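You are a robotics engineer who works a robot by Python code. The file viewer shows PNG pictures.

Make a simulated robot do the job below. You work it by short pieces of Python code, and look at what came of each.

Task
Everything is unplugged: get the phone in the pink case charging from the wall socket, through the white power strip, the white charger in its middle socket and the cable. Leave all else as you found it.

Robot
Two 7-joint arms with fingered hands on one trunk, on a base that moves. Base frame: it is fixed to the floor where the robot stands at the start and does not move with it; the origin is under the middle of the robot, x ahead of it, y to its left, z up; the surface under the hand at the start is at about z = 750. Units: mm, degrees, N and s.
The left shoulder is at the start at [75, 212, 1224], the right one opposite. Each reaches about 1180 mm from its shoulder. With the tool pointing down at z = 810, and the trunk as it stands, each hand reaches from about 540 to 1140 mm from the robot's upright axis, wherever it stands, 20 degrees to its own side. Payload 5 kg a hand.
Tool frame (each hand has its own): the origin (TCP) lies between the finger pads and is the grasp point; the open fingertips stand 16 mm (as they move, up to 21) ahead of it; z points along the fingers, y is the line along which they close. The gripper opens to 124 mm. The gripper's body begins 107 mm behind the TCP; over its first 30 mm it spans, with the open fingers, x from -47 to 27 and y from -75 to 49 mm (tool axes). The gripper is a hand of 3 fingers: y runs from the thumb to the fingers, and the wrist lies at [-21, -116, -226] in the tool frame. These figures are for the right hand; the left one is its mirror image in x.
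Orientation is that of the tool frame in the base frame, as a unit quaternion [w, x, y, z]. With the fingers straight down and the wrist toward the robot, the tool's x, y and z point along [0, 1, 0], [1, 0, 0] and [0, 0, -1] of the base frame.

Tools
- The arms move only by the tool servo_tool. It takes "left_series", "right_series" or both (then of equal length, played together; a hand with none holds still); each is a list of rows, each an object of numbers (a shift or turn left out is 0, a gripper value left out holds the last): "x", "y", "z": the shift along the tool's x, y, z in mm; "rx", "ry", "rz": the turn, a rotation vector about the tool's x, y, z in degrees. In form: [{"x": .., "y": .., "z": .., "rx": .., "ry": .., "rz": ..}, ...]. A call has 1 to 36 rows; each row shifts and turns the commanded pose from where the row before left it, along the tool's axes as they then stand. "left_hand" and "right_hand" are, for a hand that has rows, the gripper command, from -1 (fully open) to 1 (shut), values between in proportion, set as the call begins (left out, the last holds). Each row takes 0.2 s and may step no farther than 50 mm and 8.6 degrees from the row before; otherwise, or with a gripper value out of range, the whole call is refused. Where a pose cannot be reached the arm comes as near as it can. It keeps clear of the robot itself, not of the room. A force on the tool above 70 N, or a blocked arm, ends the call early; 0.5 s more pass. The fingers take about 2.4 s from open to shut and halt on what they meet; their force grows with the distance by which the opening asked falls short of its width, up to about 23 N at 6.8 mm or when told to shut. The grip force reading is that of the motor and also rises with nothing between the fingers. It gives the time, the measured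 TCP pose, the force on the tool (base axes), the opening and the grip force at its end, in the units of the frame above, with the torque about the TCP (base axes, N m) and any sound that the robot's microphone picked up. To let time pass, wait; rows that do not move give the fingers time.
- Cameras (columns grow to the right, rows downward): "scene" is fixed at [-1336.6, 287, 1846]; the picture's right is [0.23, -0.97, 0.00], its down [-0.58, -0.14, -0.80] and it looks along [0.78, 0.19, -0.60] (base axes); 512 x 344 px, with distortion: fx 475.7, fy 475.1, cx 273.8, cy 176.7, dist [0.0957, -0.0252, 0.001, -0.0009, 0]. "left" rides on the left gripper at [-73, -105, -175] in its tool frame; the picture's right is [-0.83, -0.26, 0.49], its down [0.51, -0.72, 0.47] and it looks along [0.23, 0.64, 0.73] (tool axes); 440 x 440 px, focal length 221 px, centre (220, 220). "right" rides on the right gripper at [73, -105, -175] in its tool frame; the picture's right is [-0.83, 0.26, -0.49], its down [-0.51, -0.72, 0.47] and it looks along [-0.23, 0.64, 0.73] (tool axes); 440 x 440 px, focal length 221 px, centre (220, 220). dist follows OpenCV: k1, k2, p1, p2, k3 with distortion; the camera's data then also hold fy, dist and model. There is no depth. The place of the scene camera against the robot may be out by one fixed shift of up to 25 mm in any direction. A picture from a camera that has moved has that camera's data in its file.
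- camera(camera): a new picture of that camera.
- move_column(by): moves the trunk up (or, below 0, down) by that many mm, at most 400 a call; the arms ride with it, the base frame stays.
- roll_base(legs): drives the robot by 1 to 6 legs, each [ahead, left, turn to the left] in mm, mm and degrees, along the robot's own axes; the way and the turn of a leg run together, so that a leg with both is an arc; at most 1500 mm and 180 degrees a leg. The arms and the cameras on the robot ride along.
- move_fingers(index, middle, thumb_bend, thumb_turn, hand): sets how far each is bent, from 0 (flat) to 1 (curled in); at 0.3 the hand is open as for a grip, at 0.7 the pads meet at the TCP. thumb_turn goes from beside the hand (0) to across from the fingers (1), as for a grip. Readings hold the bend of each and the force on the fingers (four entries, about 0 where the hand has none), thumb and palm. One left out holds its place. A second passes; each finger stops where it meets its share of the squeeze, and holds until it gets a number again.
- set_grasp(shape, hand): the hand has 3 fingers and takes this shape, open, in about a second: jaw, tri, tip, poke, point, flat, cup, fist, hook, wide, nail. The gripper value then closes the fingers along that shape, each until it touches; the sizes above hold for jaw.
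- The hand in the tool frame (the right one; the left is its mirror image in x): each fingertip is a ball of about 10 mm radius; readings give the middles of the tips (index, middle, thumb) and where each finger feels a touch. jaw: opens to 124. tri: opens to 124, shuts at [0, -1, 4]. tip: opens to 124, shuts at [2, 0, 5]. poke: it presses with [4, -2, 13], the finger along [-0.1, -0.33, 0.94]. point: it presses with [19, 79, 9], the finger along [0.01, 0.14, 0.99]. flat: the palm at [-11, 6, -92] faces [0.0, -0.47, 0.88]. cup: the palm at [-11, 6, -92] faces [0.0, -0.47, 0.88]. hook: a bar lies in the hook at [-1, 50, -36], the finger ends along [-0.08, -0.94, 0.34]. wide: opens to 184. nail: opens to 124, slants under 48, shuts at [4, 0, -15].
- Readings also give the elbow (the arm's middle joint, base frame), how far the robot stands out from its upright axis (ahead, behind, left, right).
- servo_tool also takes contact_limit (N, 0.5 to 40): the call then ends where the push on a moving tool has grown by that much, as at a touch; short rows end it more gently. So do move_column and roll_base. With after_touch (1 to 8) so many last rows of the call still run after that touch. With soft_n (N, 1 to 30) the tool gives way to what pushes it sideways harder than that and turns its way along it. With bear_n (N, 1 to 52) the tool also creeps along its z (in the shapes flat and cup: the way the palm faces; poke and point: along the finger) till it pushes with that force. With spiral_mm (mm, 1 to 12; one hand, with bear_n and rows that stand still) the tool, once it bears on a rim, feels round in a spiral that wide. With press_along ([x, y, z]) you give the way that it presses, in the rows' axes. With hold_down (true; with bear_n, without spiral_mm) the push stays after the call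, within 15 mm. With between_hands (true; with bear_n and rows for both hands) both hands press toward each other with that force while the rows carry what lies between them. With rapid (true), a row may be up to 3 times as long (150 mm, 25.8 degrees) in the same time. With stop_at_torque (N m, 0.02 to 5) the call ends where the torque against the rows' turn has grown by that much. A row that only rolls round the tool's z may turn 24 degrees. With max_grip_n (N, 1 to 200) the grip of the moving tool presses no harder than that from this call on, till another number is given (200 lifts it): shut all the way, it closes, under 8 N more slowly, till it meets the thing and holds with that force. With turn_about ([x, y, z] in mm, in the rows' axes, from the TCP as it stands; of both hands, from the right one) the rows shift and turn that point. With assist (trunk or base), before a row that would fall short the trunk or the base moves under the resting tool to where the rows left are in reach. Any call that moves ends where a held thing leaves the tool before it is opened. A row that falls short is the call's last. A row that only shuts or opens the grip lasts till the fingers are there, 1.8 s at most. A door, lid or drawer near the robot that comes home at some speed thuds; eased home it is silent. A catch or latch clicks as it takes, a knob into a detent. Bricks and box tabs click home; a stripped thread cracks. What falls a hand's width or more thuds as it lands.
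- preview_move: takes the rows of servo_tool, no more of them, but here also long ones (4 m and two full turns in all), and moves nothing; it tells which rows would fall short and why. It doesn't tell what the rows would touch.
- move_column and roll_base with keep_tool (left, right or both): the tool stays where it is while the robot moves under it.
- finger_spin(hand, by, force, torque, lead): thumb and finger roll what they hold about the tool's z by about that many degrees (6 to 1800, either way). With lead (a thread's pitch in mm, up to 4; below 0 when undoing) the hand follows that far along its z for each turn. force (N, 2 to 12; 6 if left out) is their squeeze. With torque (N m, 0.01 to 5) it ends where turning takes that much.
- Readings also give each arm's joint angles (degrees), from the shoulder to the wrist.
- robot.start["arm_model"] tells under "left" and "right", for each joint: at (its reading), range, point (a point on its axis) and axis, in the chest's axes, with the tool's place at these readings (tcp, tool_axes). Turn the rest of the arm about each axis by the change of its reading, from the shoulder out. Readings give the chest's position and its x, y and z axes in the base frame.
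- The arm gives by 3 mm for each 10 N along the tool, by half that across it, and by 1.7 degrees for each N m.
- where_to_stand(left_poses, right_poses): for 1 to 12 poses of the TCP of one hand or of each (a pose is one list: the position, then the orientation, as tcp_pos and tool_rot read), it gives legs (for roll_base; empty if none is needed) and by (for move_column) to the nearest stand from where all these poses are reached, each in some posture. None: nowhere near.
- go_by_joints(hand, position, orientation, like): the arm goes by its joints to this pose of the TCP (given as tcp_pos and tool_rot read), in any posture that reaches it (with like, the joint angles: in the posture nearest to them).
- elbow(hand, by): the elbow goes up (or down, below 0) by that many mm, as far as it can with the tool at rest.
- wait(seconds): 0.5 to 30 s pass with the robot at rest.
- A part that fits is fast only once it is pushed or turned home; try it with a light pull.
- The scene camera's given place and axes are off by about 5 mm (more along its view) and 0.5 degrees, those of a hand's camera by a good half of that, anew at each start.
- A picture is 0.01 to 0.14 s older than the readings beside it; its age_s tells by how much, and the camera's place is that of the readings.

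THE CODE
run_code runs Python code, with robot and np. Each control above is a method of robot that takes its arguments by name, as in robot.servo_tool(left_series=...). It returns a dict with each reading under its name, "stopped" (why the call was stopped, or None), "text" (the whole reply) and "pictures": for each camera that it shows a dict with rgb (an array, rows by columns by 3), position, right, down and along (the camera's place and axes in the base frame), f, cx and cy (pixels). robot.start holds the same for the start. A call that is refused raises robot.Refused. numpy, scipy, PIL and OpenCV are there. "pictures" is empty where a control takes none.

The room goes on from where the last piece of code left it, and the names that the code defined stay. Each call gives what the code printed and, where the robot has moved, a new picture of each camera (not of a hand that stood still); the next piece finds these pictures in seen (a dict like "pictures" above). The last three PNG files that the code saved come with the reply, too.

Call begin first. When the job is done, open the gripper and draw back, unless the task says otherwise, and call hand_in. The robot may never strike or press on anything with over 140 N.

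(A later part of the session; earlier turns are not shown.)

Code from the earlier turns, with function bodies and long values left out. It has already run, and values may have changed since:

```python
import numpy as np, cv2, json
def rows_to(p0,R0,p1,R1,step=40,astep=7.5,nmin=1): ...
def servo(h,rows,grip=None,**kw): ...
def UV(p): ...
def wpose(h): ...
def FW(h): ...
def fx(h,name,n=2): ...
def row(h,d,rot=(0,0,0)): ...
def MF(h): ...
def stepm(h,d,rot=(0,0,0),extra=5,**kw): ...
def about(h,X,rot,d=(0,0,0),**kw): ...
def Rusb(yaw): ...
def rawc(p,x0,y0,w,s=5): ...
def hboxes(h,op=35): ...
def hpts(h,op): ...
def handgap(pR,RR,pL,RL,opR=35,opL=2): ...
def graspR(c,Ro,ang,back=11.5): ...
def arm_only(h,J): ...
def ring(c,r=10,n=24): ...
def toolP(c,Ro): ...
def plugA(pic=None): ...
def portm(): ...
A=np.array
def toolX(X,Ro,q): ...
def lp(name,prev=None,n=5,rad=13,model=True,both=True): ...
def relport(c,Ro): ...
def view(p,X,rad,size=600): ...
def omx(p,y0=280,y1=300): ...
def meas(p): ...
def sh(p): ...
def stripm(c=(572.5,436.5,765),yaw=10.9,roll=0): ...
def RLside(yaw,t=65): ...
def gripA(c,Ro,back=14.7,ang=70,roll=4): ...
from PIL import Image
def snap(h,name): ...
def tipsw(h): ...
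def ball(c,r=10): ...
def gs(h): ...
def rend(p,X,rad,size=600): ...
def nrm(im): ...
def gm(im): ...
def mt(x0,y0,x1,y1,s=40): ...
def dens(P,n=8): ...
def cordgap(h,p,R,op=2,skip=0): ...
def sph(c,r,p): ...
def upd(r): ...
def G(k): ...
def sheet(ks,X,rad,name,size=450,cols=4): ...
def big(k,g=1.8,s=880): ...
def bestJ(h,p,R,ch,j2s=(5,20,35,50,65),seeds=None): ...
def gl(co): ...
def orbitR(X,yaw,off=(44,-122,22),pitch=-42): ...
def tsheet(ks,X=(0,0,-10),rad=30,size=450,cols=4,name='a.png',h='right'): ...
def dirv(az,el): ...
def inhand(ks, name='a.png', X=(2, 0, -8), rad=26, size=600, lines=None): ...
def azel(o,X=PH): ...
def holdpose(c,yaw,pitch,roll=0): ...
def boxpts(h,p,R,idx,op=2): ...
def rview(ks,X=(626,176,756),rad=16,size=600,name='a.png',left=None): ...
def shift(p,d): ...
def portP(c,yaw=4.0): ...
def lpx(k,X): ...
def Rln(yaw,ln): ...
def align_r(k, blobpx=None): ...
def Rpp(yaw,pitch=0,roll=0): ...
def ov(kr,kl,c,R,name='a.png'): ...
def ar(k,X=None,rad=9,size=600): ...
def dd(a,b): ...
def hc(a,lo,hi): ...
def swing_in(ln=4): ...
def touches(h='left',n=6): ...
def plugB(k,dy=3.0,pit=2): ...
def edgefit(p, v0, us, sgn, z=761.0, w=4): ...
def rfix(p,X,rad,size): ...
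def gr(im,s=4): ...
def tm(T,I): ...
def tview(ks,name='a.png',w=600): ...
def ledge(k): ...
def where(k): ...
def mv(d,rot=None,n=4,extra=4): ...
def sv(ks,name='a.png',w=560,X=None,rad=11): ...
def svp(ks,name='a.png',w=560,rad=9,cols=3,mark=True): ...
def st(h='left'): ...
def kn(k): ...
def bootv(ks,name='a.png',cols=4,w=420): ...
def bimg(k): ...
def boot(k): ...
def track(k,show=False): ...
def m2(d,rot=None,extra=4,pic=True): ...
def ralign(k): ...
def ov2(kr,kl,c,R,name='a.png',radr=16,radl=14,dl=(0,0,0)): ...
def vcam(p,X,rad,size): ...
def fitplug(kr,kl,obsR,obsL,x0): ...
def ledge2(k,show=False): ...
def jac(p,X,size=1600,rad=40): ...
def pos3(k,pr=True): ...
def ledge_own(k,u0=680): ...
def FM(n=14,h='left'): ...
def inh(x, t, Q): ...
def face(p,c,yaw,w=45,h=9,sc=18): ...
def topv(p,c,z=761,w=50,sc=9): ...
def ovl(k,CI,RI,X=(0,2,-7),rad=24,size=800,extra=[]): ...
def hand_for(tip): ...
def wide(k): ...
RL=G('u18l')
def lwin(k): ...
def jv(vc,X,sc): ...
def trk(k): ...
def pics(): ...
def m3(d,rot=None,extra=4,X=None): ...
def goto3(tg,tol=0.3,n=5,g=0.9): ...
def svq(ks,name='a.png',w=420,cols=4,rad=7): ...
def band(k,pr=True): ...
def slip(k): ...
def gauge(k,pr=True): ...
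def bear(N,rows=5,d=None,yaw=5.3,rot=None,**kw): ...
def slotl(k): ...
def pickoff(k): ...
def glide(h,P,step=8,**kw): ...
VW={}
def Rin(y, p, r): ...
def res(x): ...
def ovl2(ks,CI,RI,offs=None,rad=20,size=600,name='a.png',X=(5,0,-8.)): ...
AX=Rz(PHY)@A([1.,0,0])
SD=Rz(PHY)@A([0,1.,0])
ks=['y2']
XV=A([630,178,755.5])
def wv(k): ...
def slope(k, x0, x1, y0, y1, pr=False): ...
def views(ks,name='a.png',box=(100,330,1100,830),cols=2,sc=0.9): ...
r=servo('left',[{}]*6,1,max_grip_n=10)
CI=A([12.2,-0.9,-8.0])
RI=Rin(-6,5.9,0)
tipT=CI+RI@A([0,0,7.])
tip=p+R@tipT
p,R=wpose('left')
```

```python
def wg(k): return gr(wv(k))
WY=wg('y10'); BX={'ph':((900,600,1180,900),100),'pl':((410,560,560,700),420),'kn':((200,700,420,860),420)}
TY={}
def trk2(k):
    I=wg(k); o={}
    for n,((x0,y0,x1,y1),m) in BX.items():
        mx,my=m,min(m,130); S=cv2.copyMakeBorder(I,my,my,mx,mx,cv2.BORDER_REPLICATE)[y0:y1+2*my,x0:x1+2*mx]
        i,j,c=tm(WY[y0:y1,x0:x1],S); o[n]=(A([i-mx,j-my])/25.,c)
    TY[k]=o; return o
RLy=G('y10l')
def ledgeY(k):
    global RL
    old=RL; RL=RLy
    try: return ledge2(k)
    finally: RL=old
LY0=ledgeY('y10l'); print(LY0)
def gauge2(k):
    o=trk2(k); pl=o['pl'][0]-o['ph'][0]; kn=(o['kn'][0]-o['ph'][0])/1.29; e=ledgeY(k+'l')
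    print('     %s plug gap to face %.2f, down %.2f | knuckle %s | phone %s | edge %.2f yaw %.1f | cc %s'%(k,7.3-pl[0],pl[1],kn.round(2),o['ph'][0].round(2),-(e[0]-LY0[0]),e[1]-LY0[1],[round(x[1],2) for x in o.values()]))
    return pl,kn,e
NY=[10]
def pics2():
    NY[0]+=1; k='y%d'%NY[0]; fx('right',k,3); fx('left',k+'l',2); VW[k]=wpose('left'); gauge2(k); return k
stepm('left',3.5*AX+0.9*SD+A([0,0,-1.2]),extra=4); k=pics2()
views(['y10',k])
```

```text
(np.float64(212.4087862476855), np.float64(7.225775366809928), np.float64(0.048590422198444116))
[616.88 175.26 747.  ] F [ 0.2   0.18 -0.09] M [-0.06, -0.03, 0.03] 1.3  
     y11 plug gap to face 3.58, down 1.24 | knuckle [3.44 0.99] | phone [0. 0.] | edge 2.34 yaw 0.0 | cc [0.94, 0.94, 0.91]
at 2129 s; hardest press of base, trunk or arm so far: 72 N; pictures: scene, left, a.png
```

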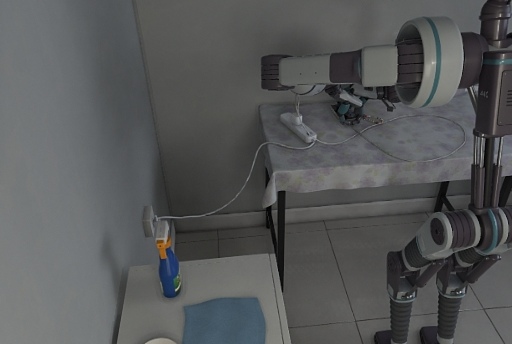

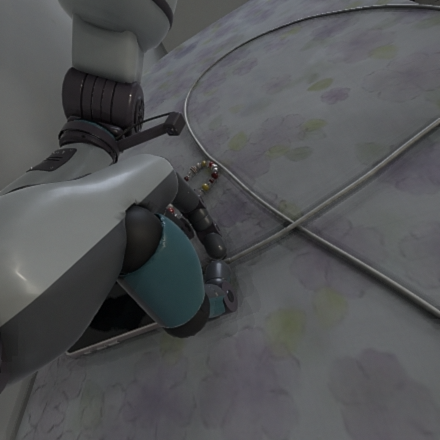

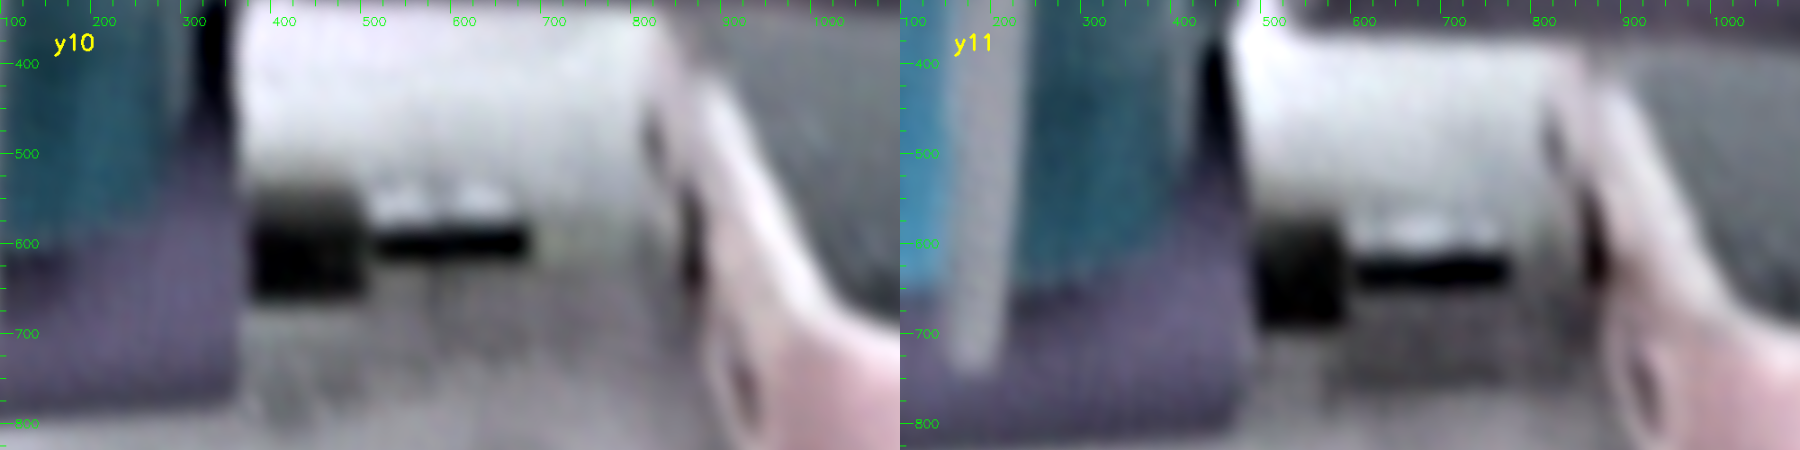

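```python
def bear2(N,rows=5,d=None,rot=None,pic=True,**kw):
    p,R=wpose('left'); pa=(R.T@AX).tolist()
    rs=[{}]*rows if d is None else [row('left',x_) for x_ in d]+[{}]*rows
    if rot is not None: rs=[row('left',(0,0,0),x_) for x_ in rot]+[{}]*rows; kw['turn_about']=tipT.tolist()
    r=servo('left',rs,bear_n=N,press_along=pa,**kw); F=MF('left') if 'left_mean force' in r else FW('left'); print('bear',N,wpose('left')[0],'F along/side/up',A([F@AX,F@SD,F[2]]).round(2),r['left_width'],r['stopped'] or '')
    return pics2() if pic else None
ks=[k]
F=stepm('left',2*AX+A([0,0,0.4]),extra=3); ks.append(pics2())
ks.append(bear2(2.5,6)); ks.append(bear2(4,6))
views(ks)
```

```text
[619.42 174.64 748.  ] F [ 0.25 -0.18  0.27] M [0.02, 0.02, 0.04] 1.3  
     y12 plug gap to face 1.02, down 0.92 | knuckle [5.71 0.78] | phone [0.   0.04] | edge 1.37 yaw 0.0 | cc [0.92, 0.82, 0.93]
bear 2.5 [619.89 174.47 747.4 ] F along/side/up [-1.45 -0.33  0.09] 1.3 
     y13 plug gap to face -0.34, down 0.60 | knuckle [7.19 0.53] | phone [0.08 0.08] | edge 1.41 yaw -0.0 | cc [0.91, 0.78, 0.93]
bear 4 [620.53 174.76 747.2 ] F along/side/up [-3.39 -0.    0.13] 1.3 
     y14 plug gap to face -0.42, down 0.48 | knuckle [7.35 0.53] | phone [ 0.24 -0.04] | edge 1.13 yaw -0.2 | cc [0.86, 0.75, 0.93]
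at 2133 s; hardest press of base, trunk or arm so far: 72 N; pictures: scene, left, a.png
```

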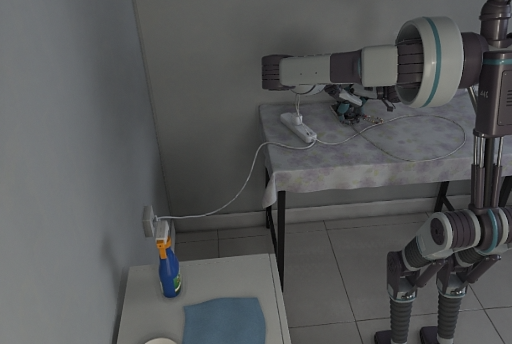

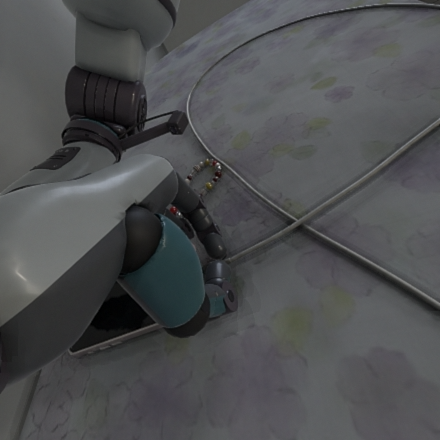

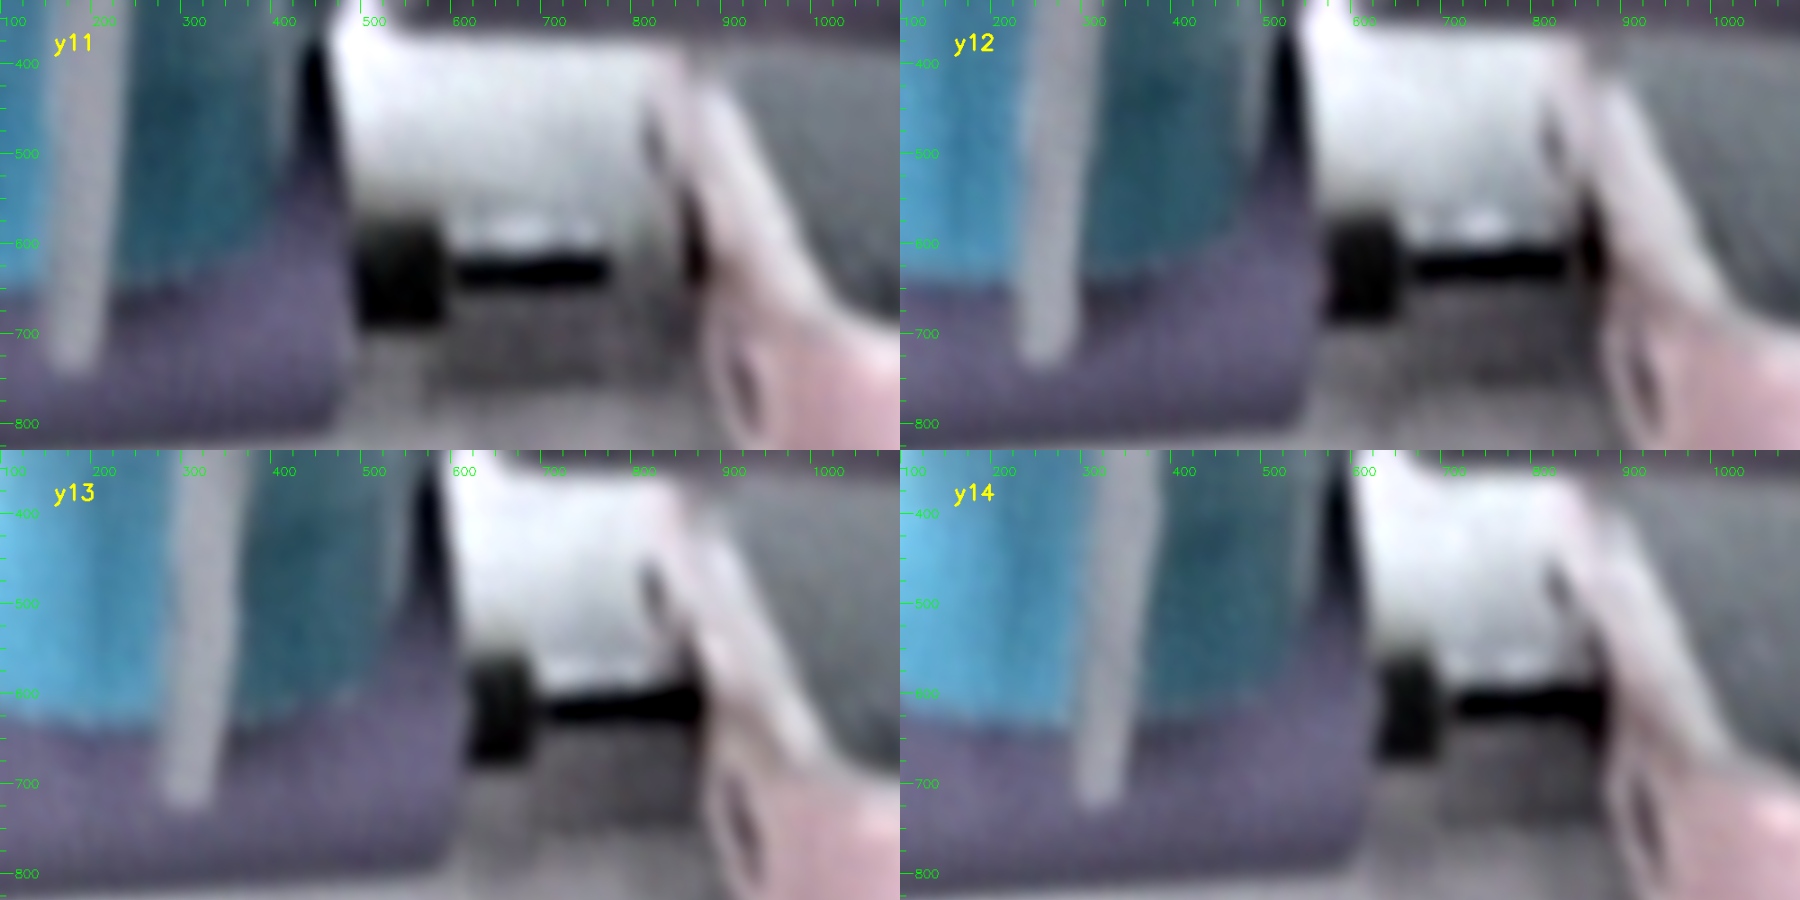

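```python
def gap(k): o=TY[k]; return 7.3-(o['pl'][0]-o['ph'][0])[0]
ks=[]; cur=0
for tgt in [3,6,0,-3,-6,0]:
    n=max(1,int(abs(tgt-cur)/1.0)); print('roll',tgt)
    k=bear2(4,4,rot=[AX*(tgt-cur)/n]*n); cur=tgt; ks.append(k)
    if gap(k)<-1.8: break
views(ks,cols=2)
```

```text
roll 3
bear 4 [622.53 175.83 746.2 ] F along/side/up [-2.88 -0.11 -0.11] 1.2 
     y15 plug gap to face -0.14, down 0.12 | knuckle [7.66 2.7 ] | phone [ 1.24 -1.  ] | edge -0.75 yaw 0.1 | cc [0.84, 0.75, 0.87]
roll 6
bear 4 [623.   175.66 746.3 ] F along/side/up [-3.7   0.15 -0.18] 1.3 
     y16 plug gap to face -0.14, down 0.12 | knuckle [7.81 4.25] | phone [ 1.56 -1.08] | edge -2.09 yaw 0.3 | cc [0.78, 0.82, 0.87]
roll 0
bear 4 [622.11 175.56 747.4 ] F along/side/up [-4.07 -0.55  0.24] 1.3 
     y17 plug gap to face -0.10, down 0.48 | knuckle [7.75 1.71] | phone [ 1.52 -1.44] | edge -0.09 yaw 0.5 | cc [0.87, 0.69, 0.91]
roll -3
bear 4 [623.65 174.24 747.2 ] F along/side/up [-3.86  0.12 -0.03] 1.2 
     y18 plug gap to face -0.26, down 0.56 | knuckle [7.53 0.06] | phone [ 1.6  -1.44] | edge 0.49 yaw 0.9 | cc [0.88, 0.72, 0.89]
roll -6
bear 4 [622.93 174.61 748.5 ] F along/side/up [-4.57 -0.33  0.  ] 1.0 
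     y19 plug gap to face -0.18, down 0.36 | knuckle [ 0.28 -0.68] | phone [ 1.56 -1.56] | edge 2.15 yaw 0.5 | cc [0.89, 0.74, 0.77]
roll 0
bear 4 [624.49 175.64 747.6 ] F along/side/up [-4.74  0.07 -0.42] 1.0 
     y20 plug gap to face 2.78, down 6.36 | knuckle [7.91 1.05] | phone [ 1.72 -1.48] | edge -0.12 yaw 0.5 | cc [0.85, 0.68, 0.92]
at 2149 s; hardest press of base, trunk or arm so far: 72 N; pictures: scene, a.png
```

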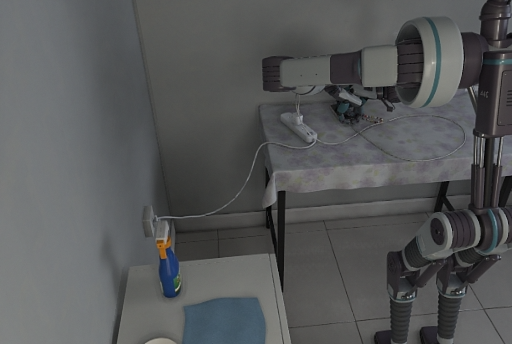

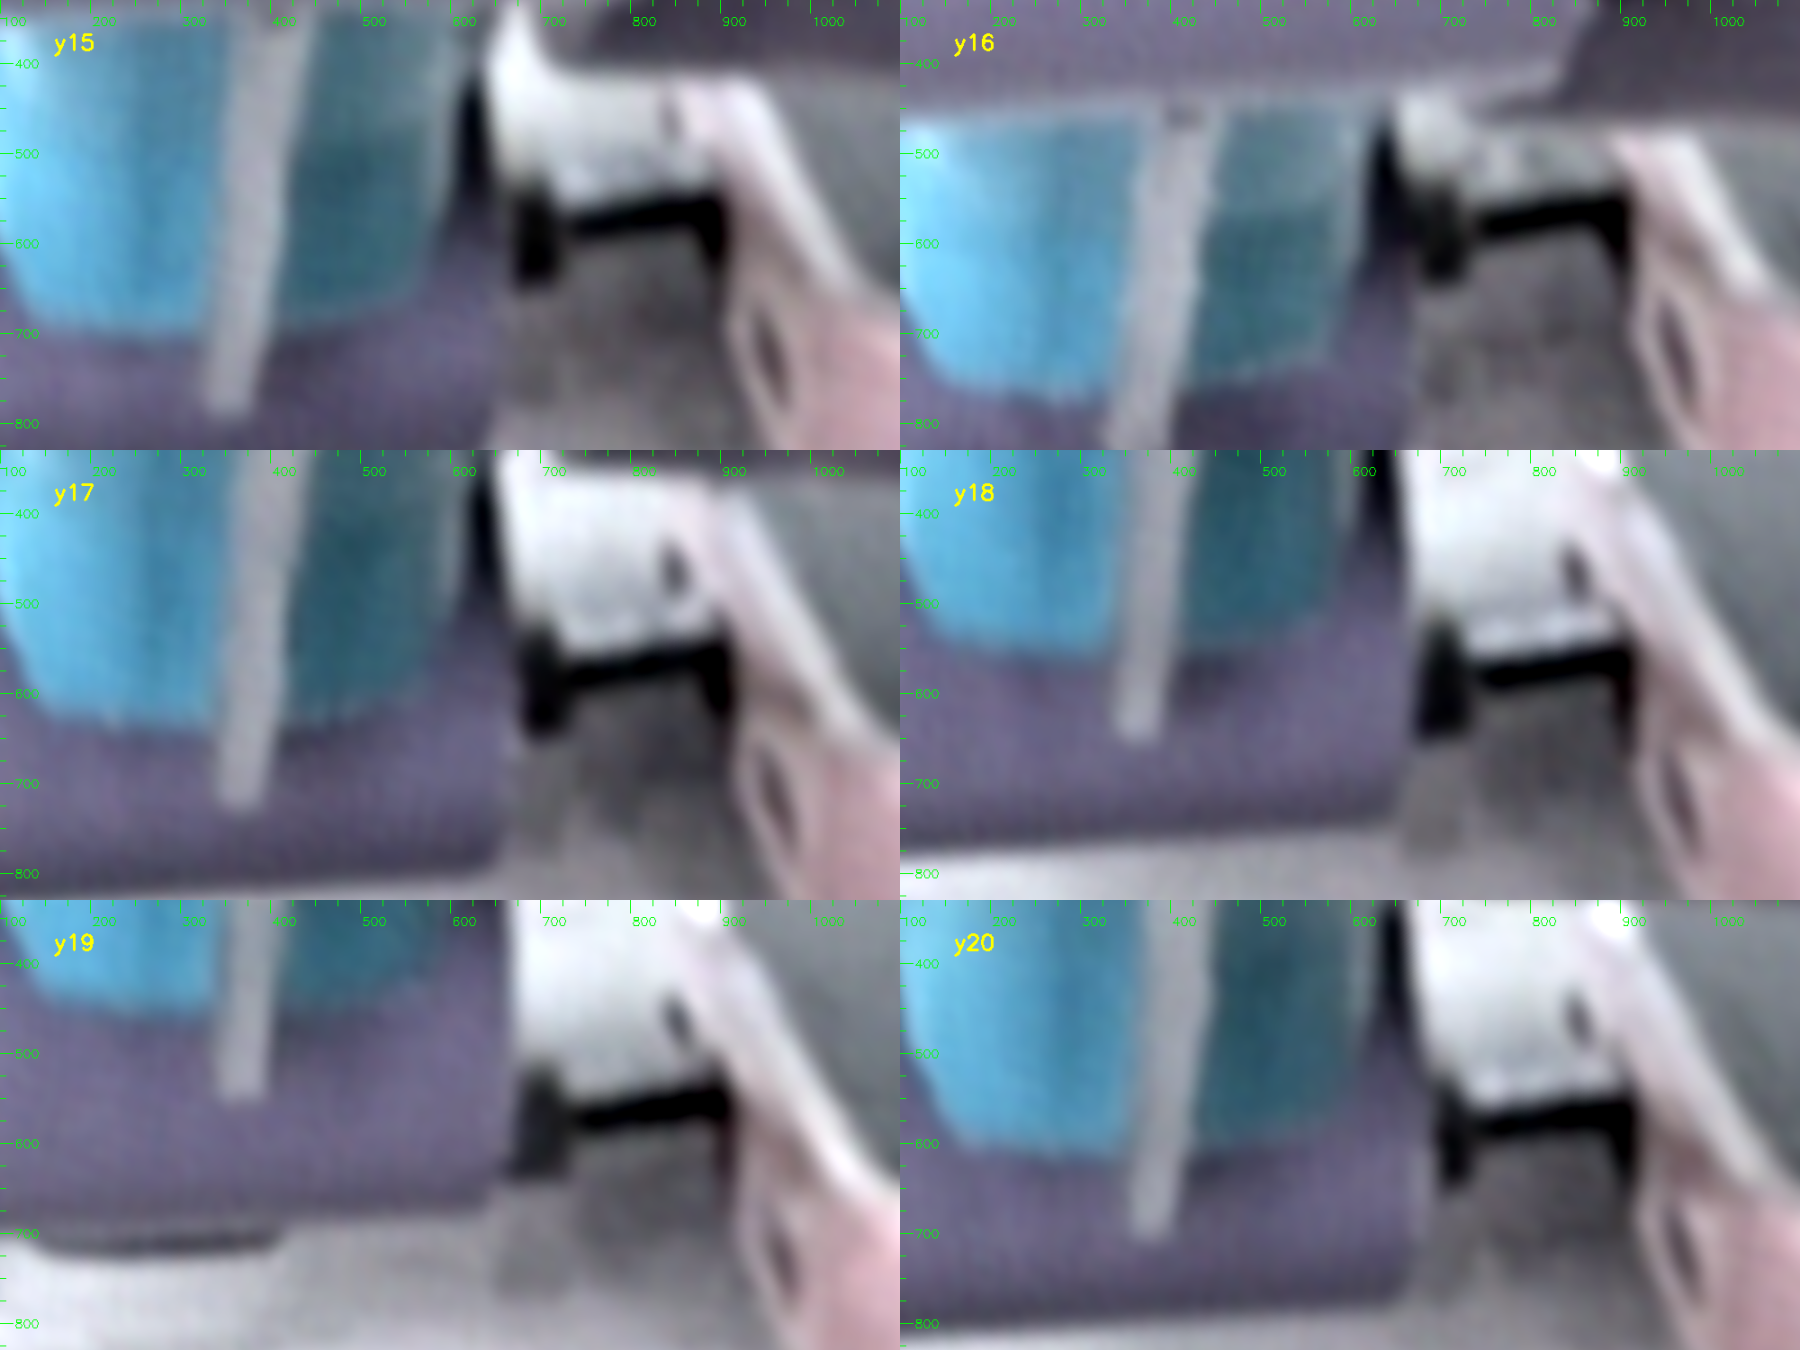

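```python
print(wpose('right'),FW('right'))
for k in ['y14','y15','y20']: print(k,UV(G(k)['position']),ledge_own(k+'l',690))
def wq(k): return rfix(G(k),A([665,160,752.]),60,900)
a=[nrm(wq(k)) for k in ['y14','y20']]
Image.fromarray(np.hstack(a)).save('a.png')
I0,I1=gr(wq('y14'),2),gr(wq('y20'),2)
for n,(x0,y0,x1,y1) in {'cloth':(60,560,300,700),'cloth2':(300,620,520,720),'beads':(350,740,700,860),'phone':(360,380,560,560),'anchor':(520,480,680,600)}.items():
    m=35; i,j,c=tm(I0[y0:y1,x0:x1],I1[y0-m:y1+m,x0-m:x1+m]); print(n,(i-m)/7.5,(j-m)/7.5,round(c,2))
```

```text
(array([765.58, 188.67, 768.3 ]), array([[-0.97,  0.04,  0.26],
       [ 0.21,  0.7 ,  0.69],
       [-0.15,  0.72, -0.68]])) [ 1.44 -0.43 14.  ]
y14 [644.14  10.73 801.59] (np.float64(213.27), np.float64(6.87), np.float64(0.07))
y15 [643.26  10.73 801.26] (np.float64(214.81), np.float64(7.1), np.float64(0.07))
y20 [643.8   10.75 800.61] (np.float64(214.36), np.float64(7.17), np.float64(0.08))
cloth -3.7333333333333334 -4.666666666666667 0.85
cloth2 3.6 -2.4 0.24
beads -2.533333333333333 -2.1333333333333333 0.83
phone 3.066666666666667 -1.3333333333333333 0.81
anchor 4.666666666666667 -1.8666666666666667 0.47
at 2149 s; hardest press of base, trunk or arm so far: 72 N; pictures: a.png
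```

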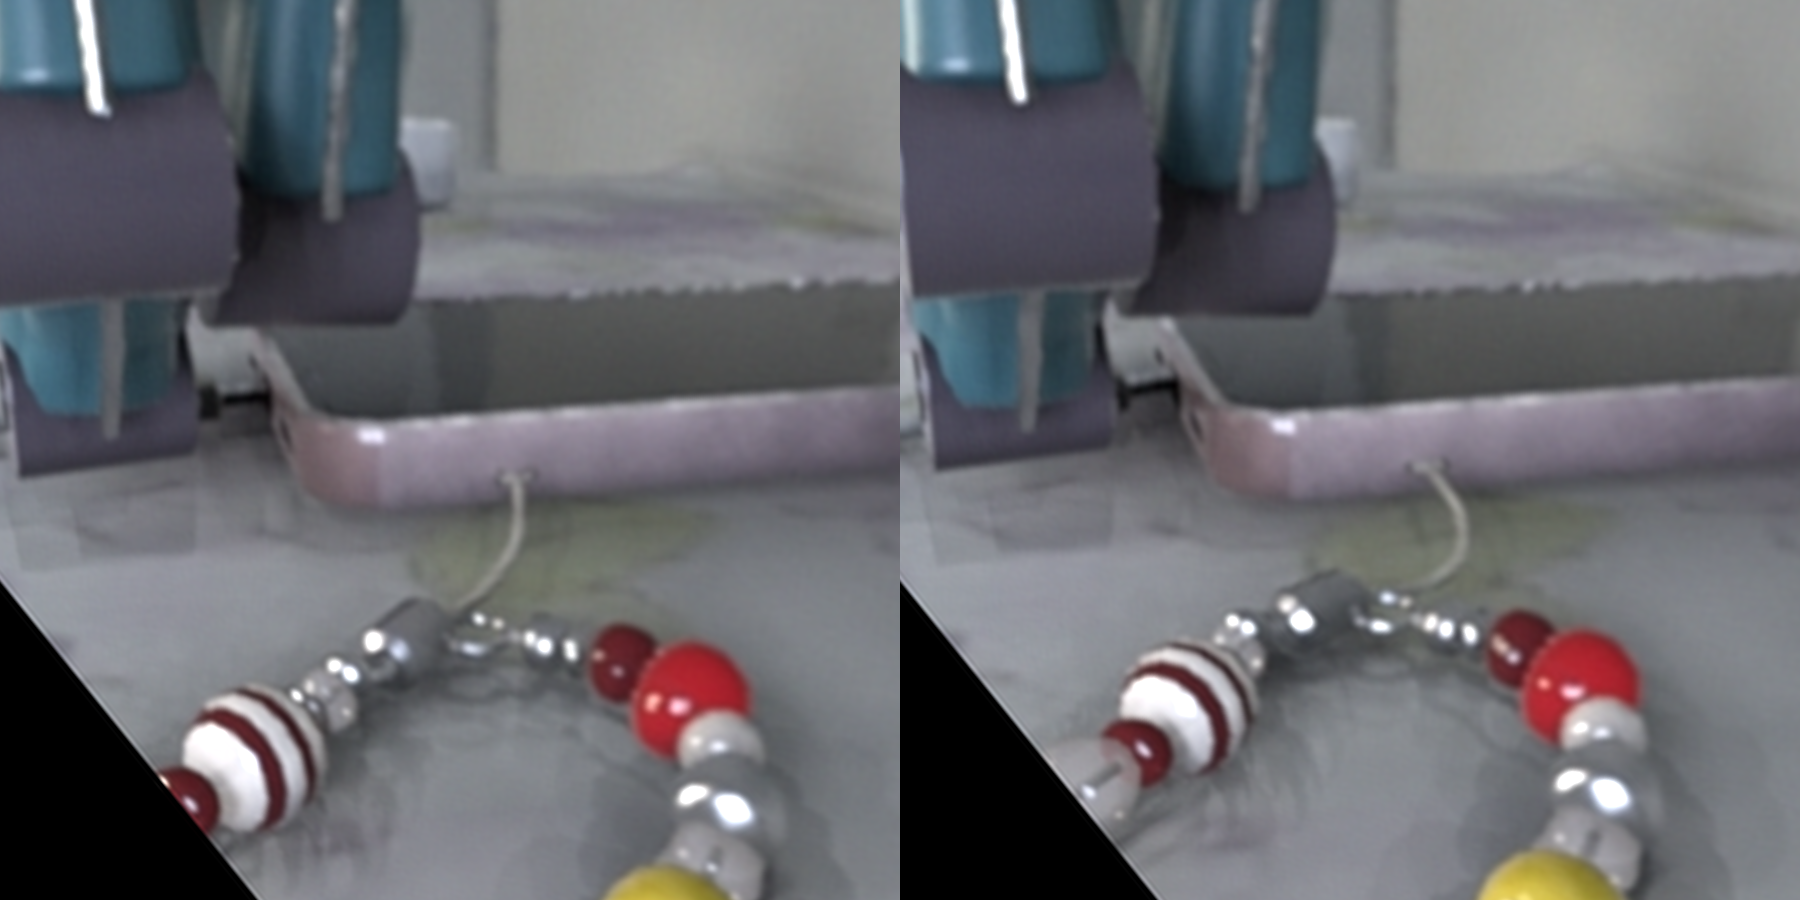

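```python
stepm('left',-4.5*AX,extra=4); k=pics2(); touches('left',5)
views(['y20',k,'y11','y12'])
```

```text
[619.61 175.42 748.5 ] F [ 0.05 -0.03 -0.05] M [-0.01, -0.03, 0.02] 0.7  
     y21 plug gap to face 4.14, down 5.00 | knuckle [6.73 0.19] | phone [ 1.56 -1.48] | edge 0.41 yaw 0.5 | cc [0.89, 0.64, 0.91]
touch [[-2.9, 3.0, -7.1], [-0.1, -6.9, -5.9]] roll -7.3 w 0.5
at 2152 s; hardest press of base, trunk or arm so far: 72 N; pictures: scene, left, a.png
```

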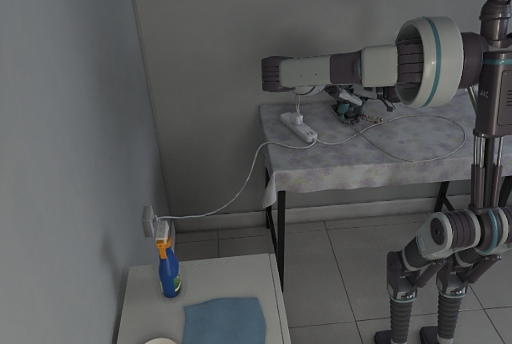

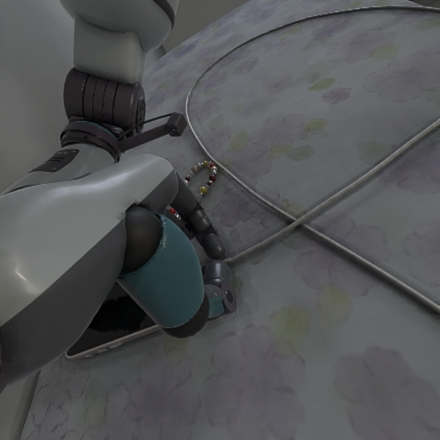

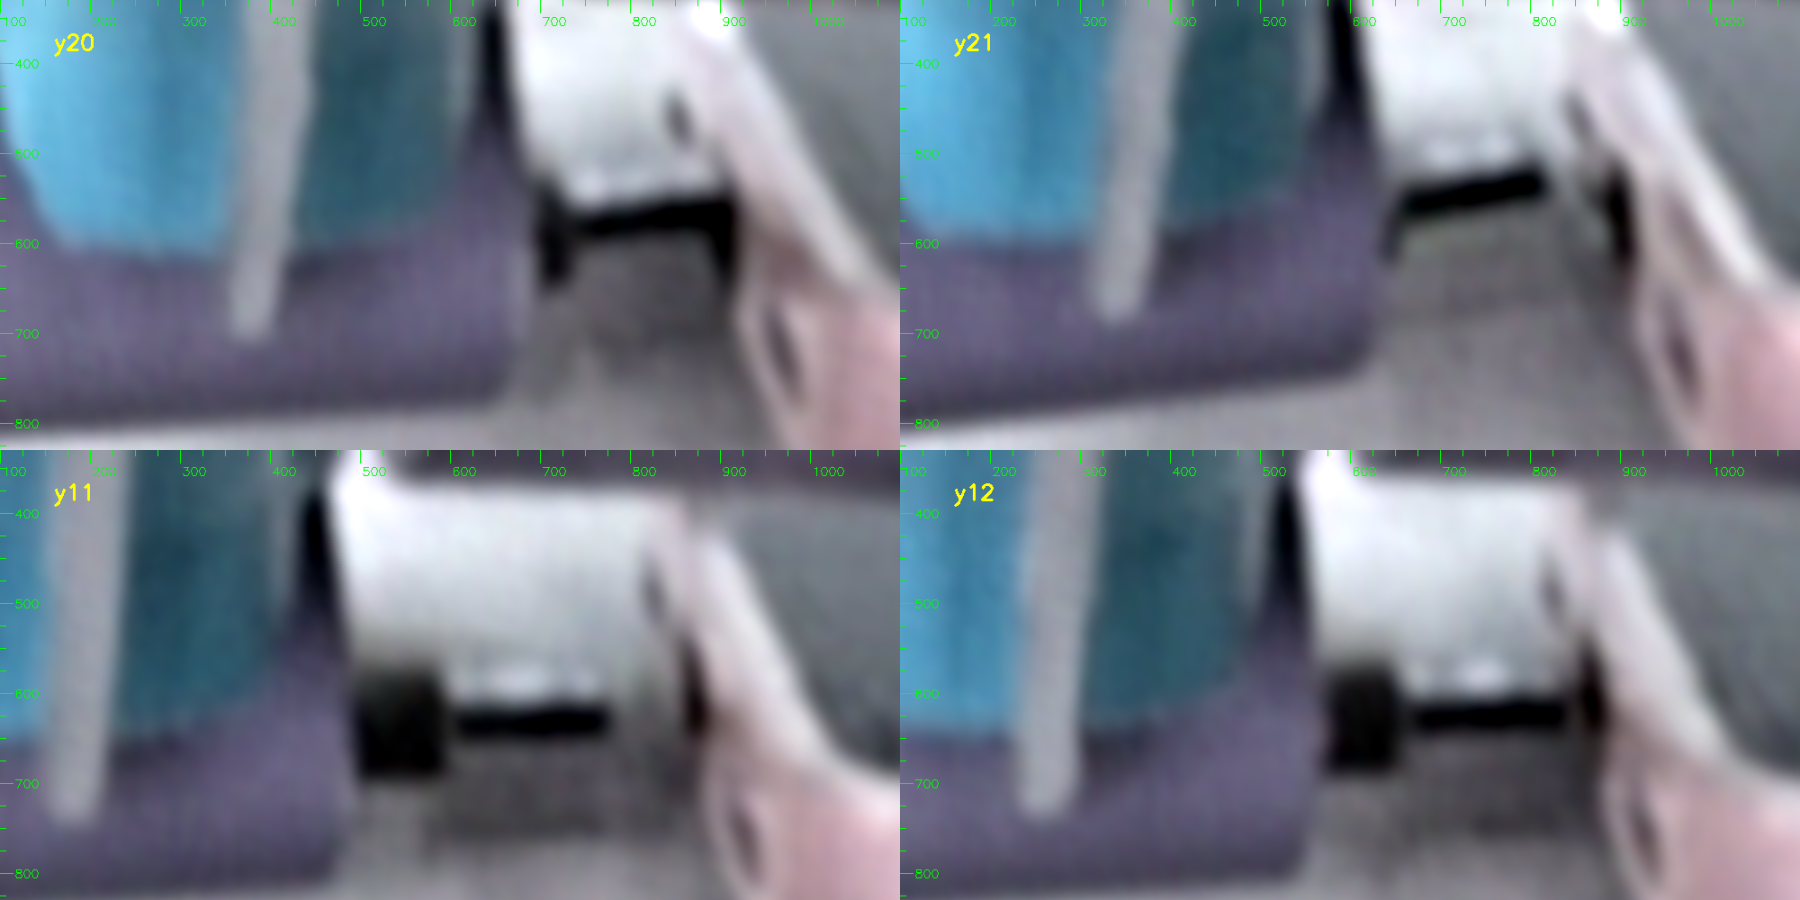

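```python
p0,R0=wpose('left'); rows=rows_to(p0,R0,A([610.5,173.5,749.5]),Rln(10,2),3,1.0); r=servo('left',rows+[{}]*3); print(wpose('left')[0],MF('left'))
for i in range(8):
    F=stepm('left',(0,0,-0.9),extra=3)
    if F[2]>3: break
ks=[pics2()]
r=servo('left',[{}]*8,1,max_grip_n=4); print(wpose('left')[0],MF('left'),r['left_width']); ks.append(pics2())
r=servo('left',[{}]*6,1,max_grip_n=11); print(wpose('left')[0],MF('left'),r['left_width']); ks.append(pics2())
stepm('left',(0,0,3.5)); ks.append(pics2()); touches('left',8)
views(ks)
```

```text
[610.52 172.51 747.9 ] [ 0.63 -0.17 -0.11]
[610.52 172.51 747.8 ] F [ 0.26 -0.44  0.09] M [-0.01, 0.04, 0.0] 0.2  
[610.51 173.9  747.8 ] F [0.45 0.01 2.13] M [0.02, 0.07, 0.0] 0.2  
[610.47 173.81 747.8 ] F [ 0.05 -0.23  2.  ] M [0.03, 0.06, 0.02] 0.2  
[611.42 172.92 746.2 ] F [0.35 0.43 3.19] M [-0.01, 0.04, 0.02] 0.3  
     y22 plug gap to face 13.06, down 3.48 | knuckle [-5.58  2.76] | phone [ 1.6  -1.68] | edge -25.04 yaw -17.1 | cc [0.93, 0.87, 0.9]
[611.39 172.83 746.  ] [0.19 0.26 3.03] 1.2
     y23 plug gap to face 12.78, down 3.68 | knuckle [-3.91  2.39] | phone [ 1.56 -1.76] | edge -21.07 yaw -15.3 | cc [0.93, 0.89, 0.87]
[611.2 172.9 745.9] [0.32 0.3  2.85] 1.3
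     y24 plug gap to face 12.34, down 3.52 | knuckle [-3.16  2.2 ] | phone [ 1.6  -1.68] | edge -21.20 yaw -15.4 | cc [0.93, 0.9, 0.87]
[610.15 172.65 748.  ] F [-0.01 -0.06 -0.08] M [-0.01, 0.01, -0.01] 1.1  
     y25 plug gap to face 12.98, down 0.60 | knuckle [-4.   -0.12] | phone [ 1.56 -1.68] | edge -20.36 yaw -14.9 | cc [0.93, 0.88, 0.82]
touch [[-2.0, 2.9, -6.6], [-1.7, -7.2, -7.0]] roll 2.8 w 0.3
at 2164 s; hardest press of base, trunk or arm so far: 72 N; pictures: scene, left, a.png
```

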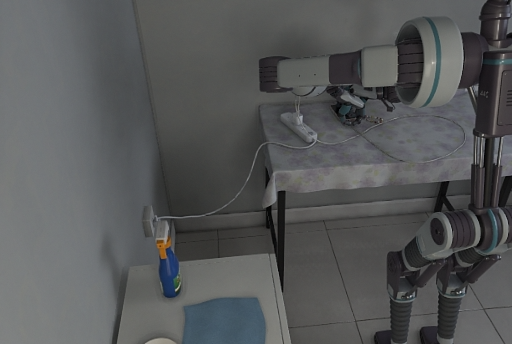

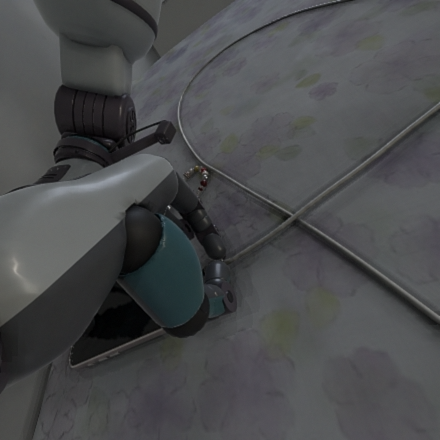

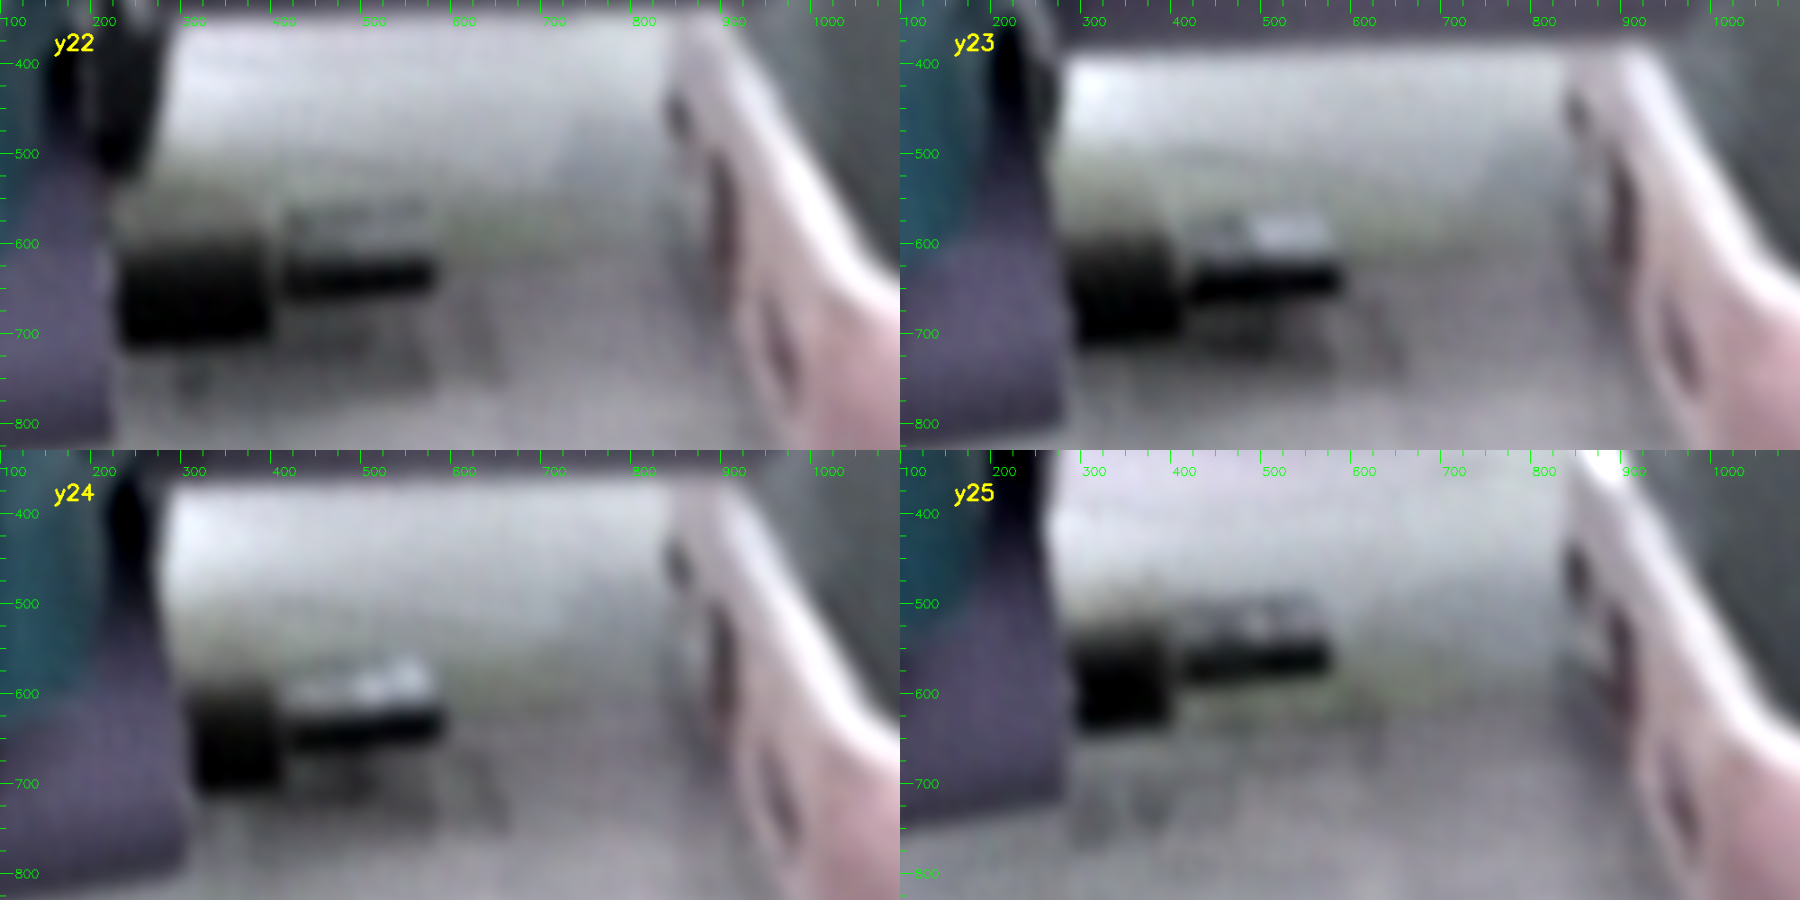

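```python
CI=A([10.2,-2.2,-7.8]); RI=Rin(0,5.5,0); tipT=CI+RI@A([0,0,7.])
p,R=wpose('left'); tip=p+R@tipT; print('tip',tip,ledge_own('y25l',690))
about('left',tip,3.5*SD+A([0,0,-3.]),9*AX+A([0,0,0.]),extra=4)
k=pics2(); p,R=wpose('left'); print('tip',p+R@tipT,ledge_own(k+'l',690))
RLy=G(k+'l'); LY0=ledgeY(k+'l'); K0=k
views(['y25',k])
```

```text
tip [626.82 177.92 755.82] (np.float64(214.33), np.float64(7.25), np.float64(0.08))
[618.31 175.37 750.4 ] F [-0.07  0.21  0.12] M [-0.0, -0.04, 0.04] 0.3  
     y26 plug gap to face 3.90, down 0.56 | knuckle [-3.01 -0.71] | phone [ 1.52 -1.32] | edge -29.73 yaw -17.7 | cc [0.9, 0.96, 0.82]
tip [635.84 179.75 757.11] (np.float64(214.05), np.float64(7.44), np.float64(0.07))
at 2165 s; hardest press of base, trunk or arm so far: 72 N; pictures: scene, left, a.png
```

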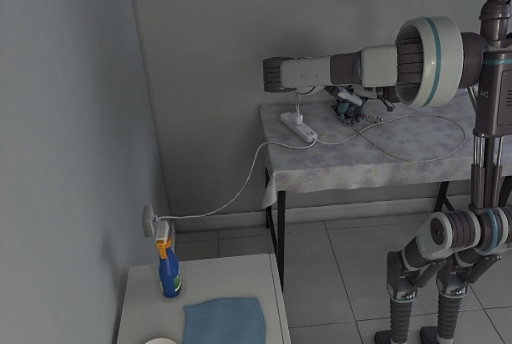

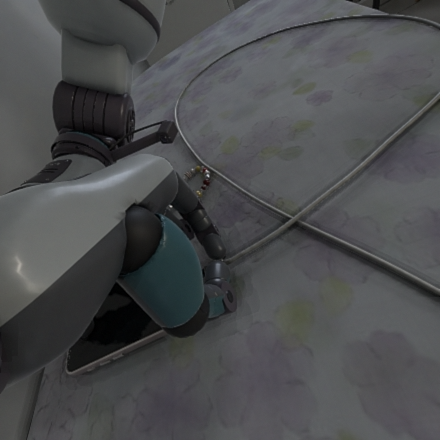

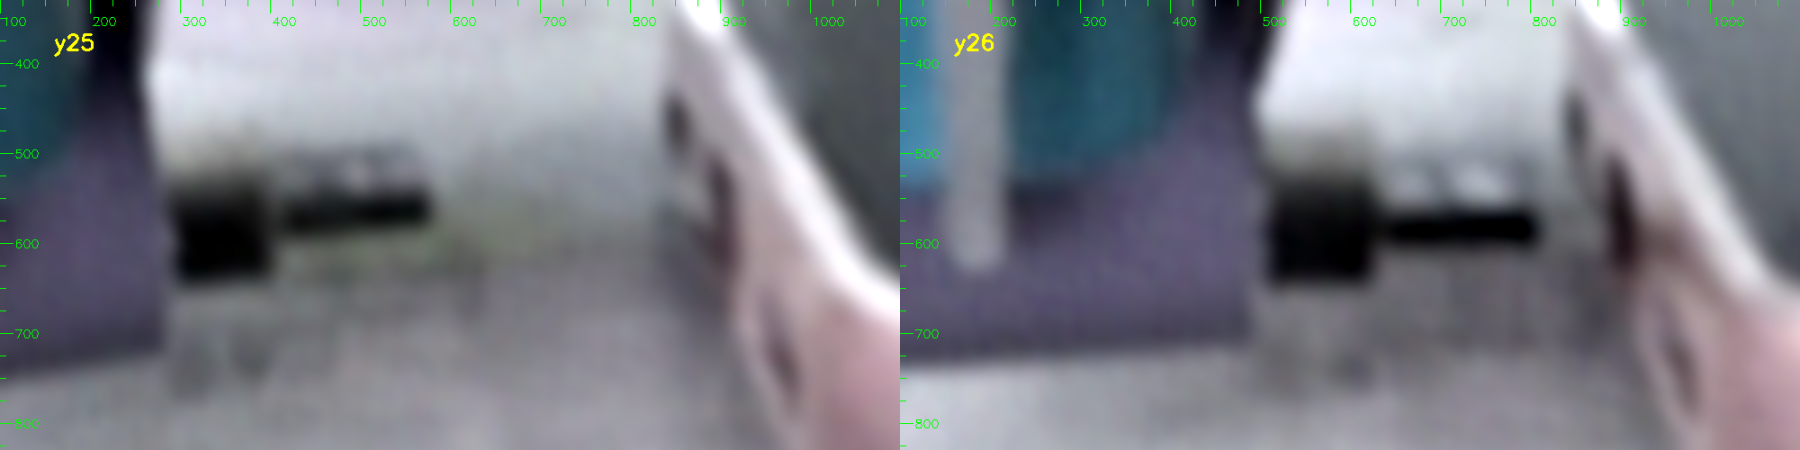

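```python
WY=wg(K0); BX={'ph':((935,655,1010,805),45,45),'pl':((565,560,700,680),260,90)}
def trk3(k):
    I=wg(k); o={}
    for n,((x0,y0,x1,y1),mx,my) in BX.items():
        i,j,c=tm(WY[y0:y1,x0:x1],I[y0-my:y1+my,x0-mx:x1+mx]); o[n]=(A([i-mx,j-my],float),c)
    ph=o['ph'][0]*0.88; xf_=630+o['pl'][0][0]
    L=cv2.GaussianBlur(np.log(wv(k).mean(2).clip(0)+20),(0,0),3); pts=[]
    yb=int(588+o['pl'][0][1])
    for x in range(int(xf_+30),int(min(xf_+160,872+ph[0])),6):
        c=L[yb-60:yb+50,x]; d=np.gradient(c); j=d.argmin(); w=np.clip(-d-0.5*-d[j],0,None); w[:max(0,j-20)]=0; w[j+20:]=0
        j2=j+d[j:].argmax(); w2=np.clip(d-0.5*d[j2],0,None); w2[:max(0,j2-20)]=0; w2[j2+20:]=0; ar=np.arange(len(d))
        pts.append((x,yb-60+0.5*((w*ar).sum()/w.sum()+(w2*ar).sum()/w2.sum())))
    pts=A(pts)
    if len(pts)>3: c=np.polyfit(pts[:,0],pts[:,1],1)
    else: c=A([0,yb])
    return dict(gap=4.0-(o['pl'][0][0]-ph[0])/25,dn=(np.polyval(c,xf_+180)-ph[1]-597)/25,sl=-np.degrees(np.arctan(c[0])),ph=ph/25,cc=(o['ph'][1],o['pl'][1]),bd=(o['pl'][0][1]-ph[1])/25)
GY={}
def gauge2(k):
    o=trk3(k); e=ledgeY(k+'l'); ed=-(e[0]-LY0[0]); 
    # ed = side-0.47 up ; body down = -0.96up-0.276 side
    X=np.linalg.solve([[1,-0.47],[-0.276,-0.96]],[ed,o['bd']]); o['side'],o['up']=X; o['yaw']=e[1]-LY0[1]; GY[k]=o
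    print('     %s gap %.2f tipdown %.2f slope %.1f | side %.2f up %.2f | phone %s yaw %.1f cc %.2f %.2f'%(k,o['gap'],o['dn'],o['sl'],o['side'],o['up'],o['ph'].round(2),o['yaw'],*o['cc']))
    return o
gauge2(K0)
def place(side,dn=0.,gap=2.2,n=3,tol=0.3):
    k='y%d'%NY[0]
    for i in range(n):
        o=GY[k]; ds=side-o['side']; dz=-((dn-o['dn'])+0.276*ds)/0.96; da=o['gap']-gap
        if abs(ds)<tol*1.3 and abs(dn-o['dn'])<tol and abs(da)<1: break
        servo('left',[row('left',da*AX+ds*SD+A([0,0,dz]))]+[{}]*3); k=pics2()
    return k
def peck(side,dn=0.,N=2.5):
    print('--- peck',side,dn); place(side,dn); k=bear2(N,7)
    if GY[k]['gap']>-1.2: servo('left',[row('left',-3.0*AX)]+[{}]*3); pics2()
    return k
PK=[]
for s_ in [0,-1.5,1.5]:
    PK.append(peck(s_))
    if GY[PK[-1]]['gap']<-1.2: break
views(PK)
```

```text
y26 gap 4.00 tipdown -0.67 slope 1.9 | side -0.00 up -0.00 | phone [0. 0.] yaw 0.0 cc 1.00 1.00
--- peck 0 0.0
     y27 gap 1.96 tipdown 0.35 slope 0.0 | side -0.89 up -0.62 | phone [ 0.   -0.04] yaw 0.0 cc 0.96 0.98
     y28 gap 2.44 tipdown -0.15 slope 1.3 | side 0.07 up -0.51 | phone [ 0.   -0.07] yaw 0.0 cc 0.97 0.98
bear 2.5 [622.47 175.96 748.8 ] F along/side/up [-1.65 -0.12 -0.18] 0.2 
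     y29 gap 0.52 tipdown 0.05 slope -0.2 | side 0.21 up -0.67 | phone [ 0.04 -0.11] yaw 0.0 cc 0.97 0.97
     y30 gap 2.31 tipdown 0.46 slope 0.8 | side 0.42 up -1.23 | phone [0.07 0.14] yaw 0.1 cc 0.90 0.97
--- peck -1.5 0.0
     y31 gap 2.44 tipdown -0.03 slope 0.6 | side -1.31 up -0.17 | phone [0. 0.] yaw -0.1 cc 0.97 0.97
bear 2.5 [623.13 174.86 750.  ] F along/side/up [-1.46 -0.19 -0.33] 0.3 
     y32 gap 0.04 tipdown 0.55 slope 1.3 | side -1.76 up -0.64 | phone [ 0.04 -0.14] yaw -0.1 cc 0.96 0.97
     y33 gap 1.88 tipdown 0.10 slope 0.3 | side -1.47 up -0.20 | phone [ 0.   -0.04] yaw -0.1 cc 0.97 0.97
--- peck 1.5 0.0
     y34 gap 2.48 tipdown 0.28 slope 1.2 | side 1.52 up -1.32 | phone [0.04 0.04] yaw 0.1 cc 0.95 0.98
bear 2.5 [622.99 176.19 748.8 ] F along/side/up [-0.9  -0.15  0.05] 0.3 
     y35 gap 0.55 tipdown 0.11 slope 1.4 | side 1.47 up -1.18 | phone [0.11 0.04] yaw 0.2 cc 0.97 0.96
     y36 gap 2.48 tipdown 0.04 slope 0.7 | side 1.43 up -1.03 | phone [ 0.04 -0.04] yaw 0.2 cc 0.96 0.98
at 2176 s; hardest press of base, trunk or arm so far: 72 N; pictures: scene, a.png
```

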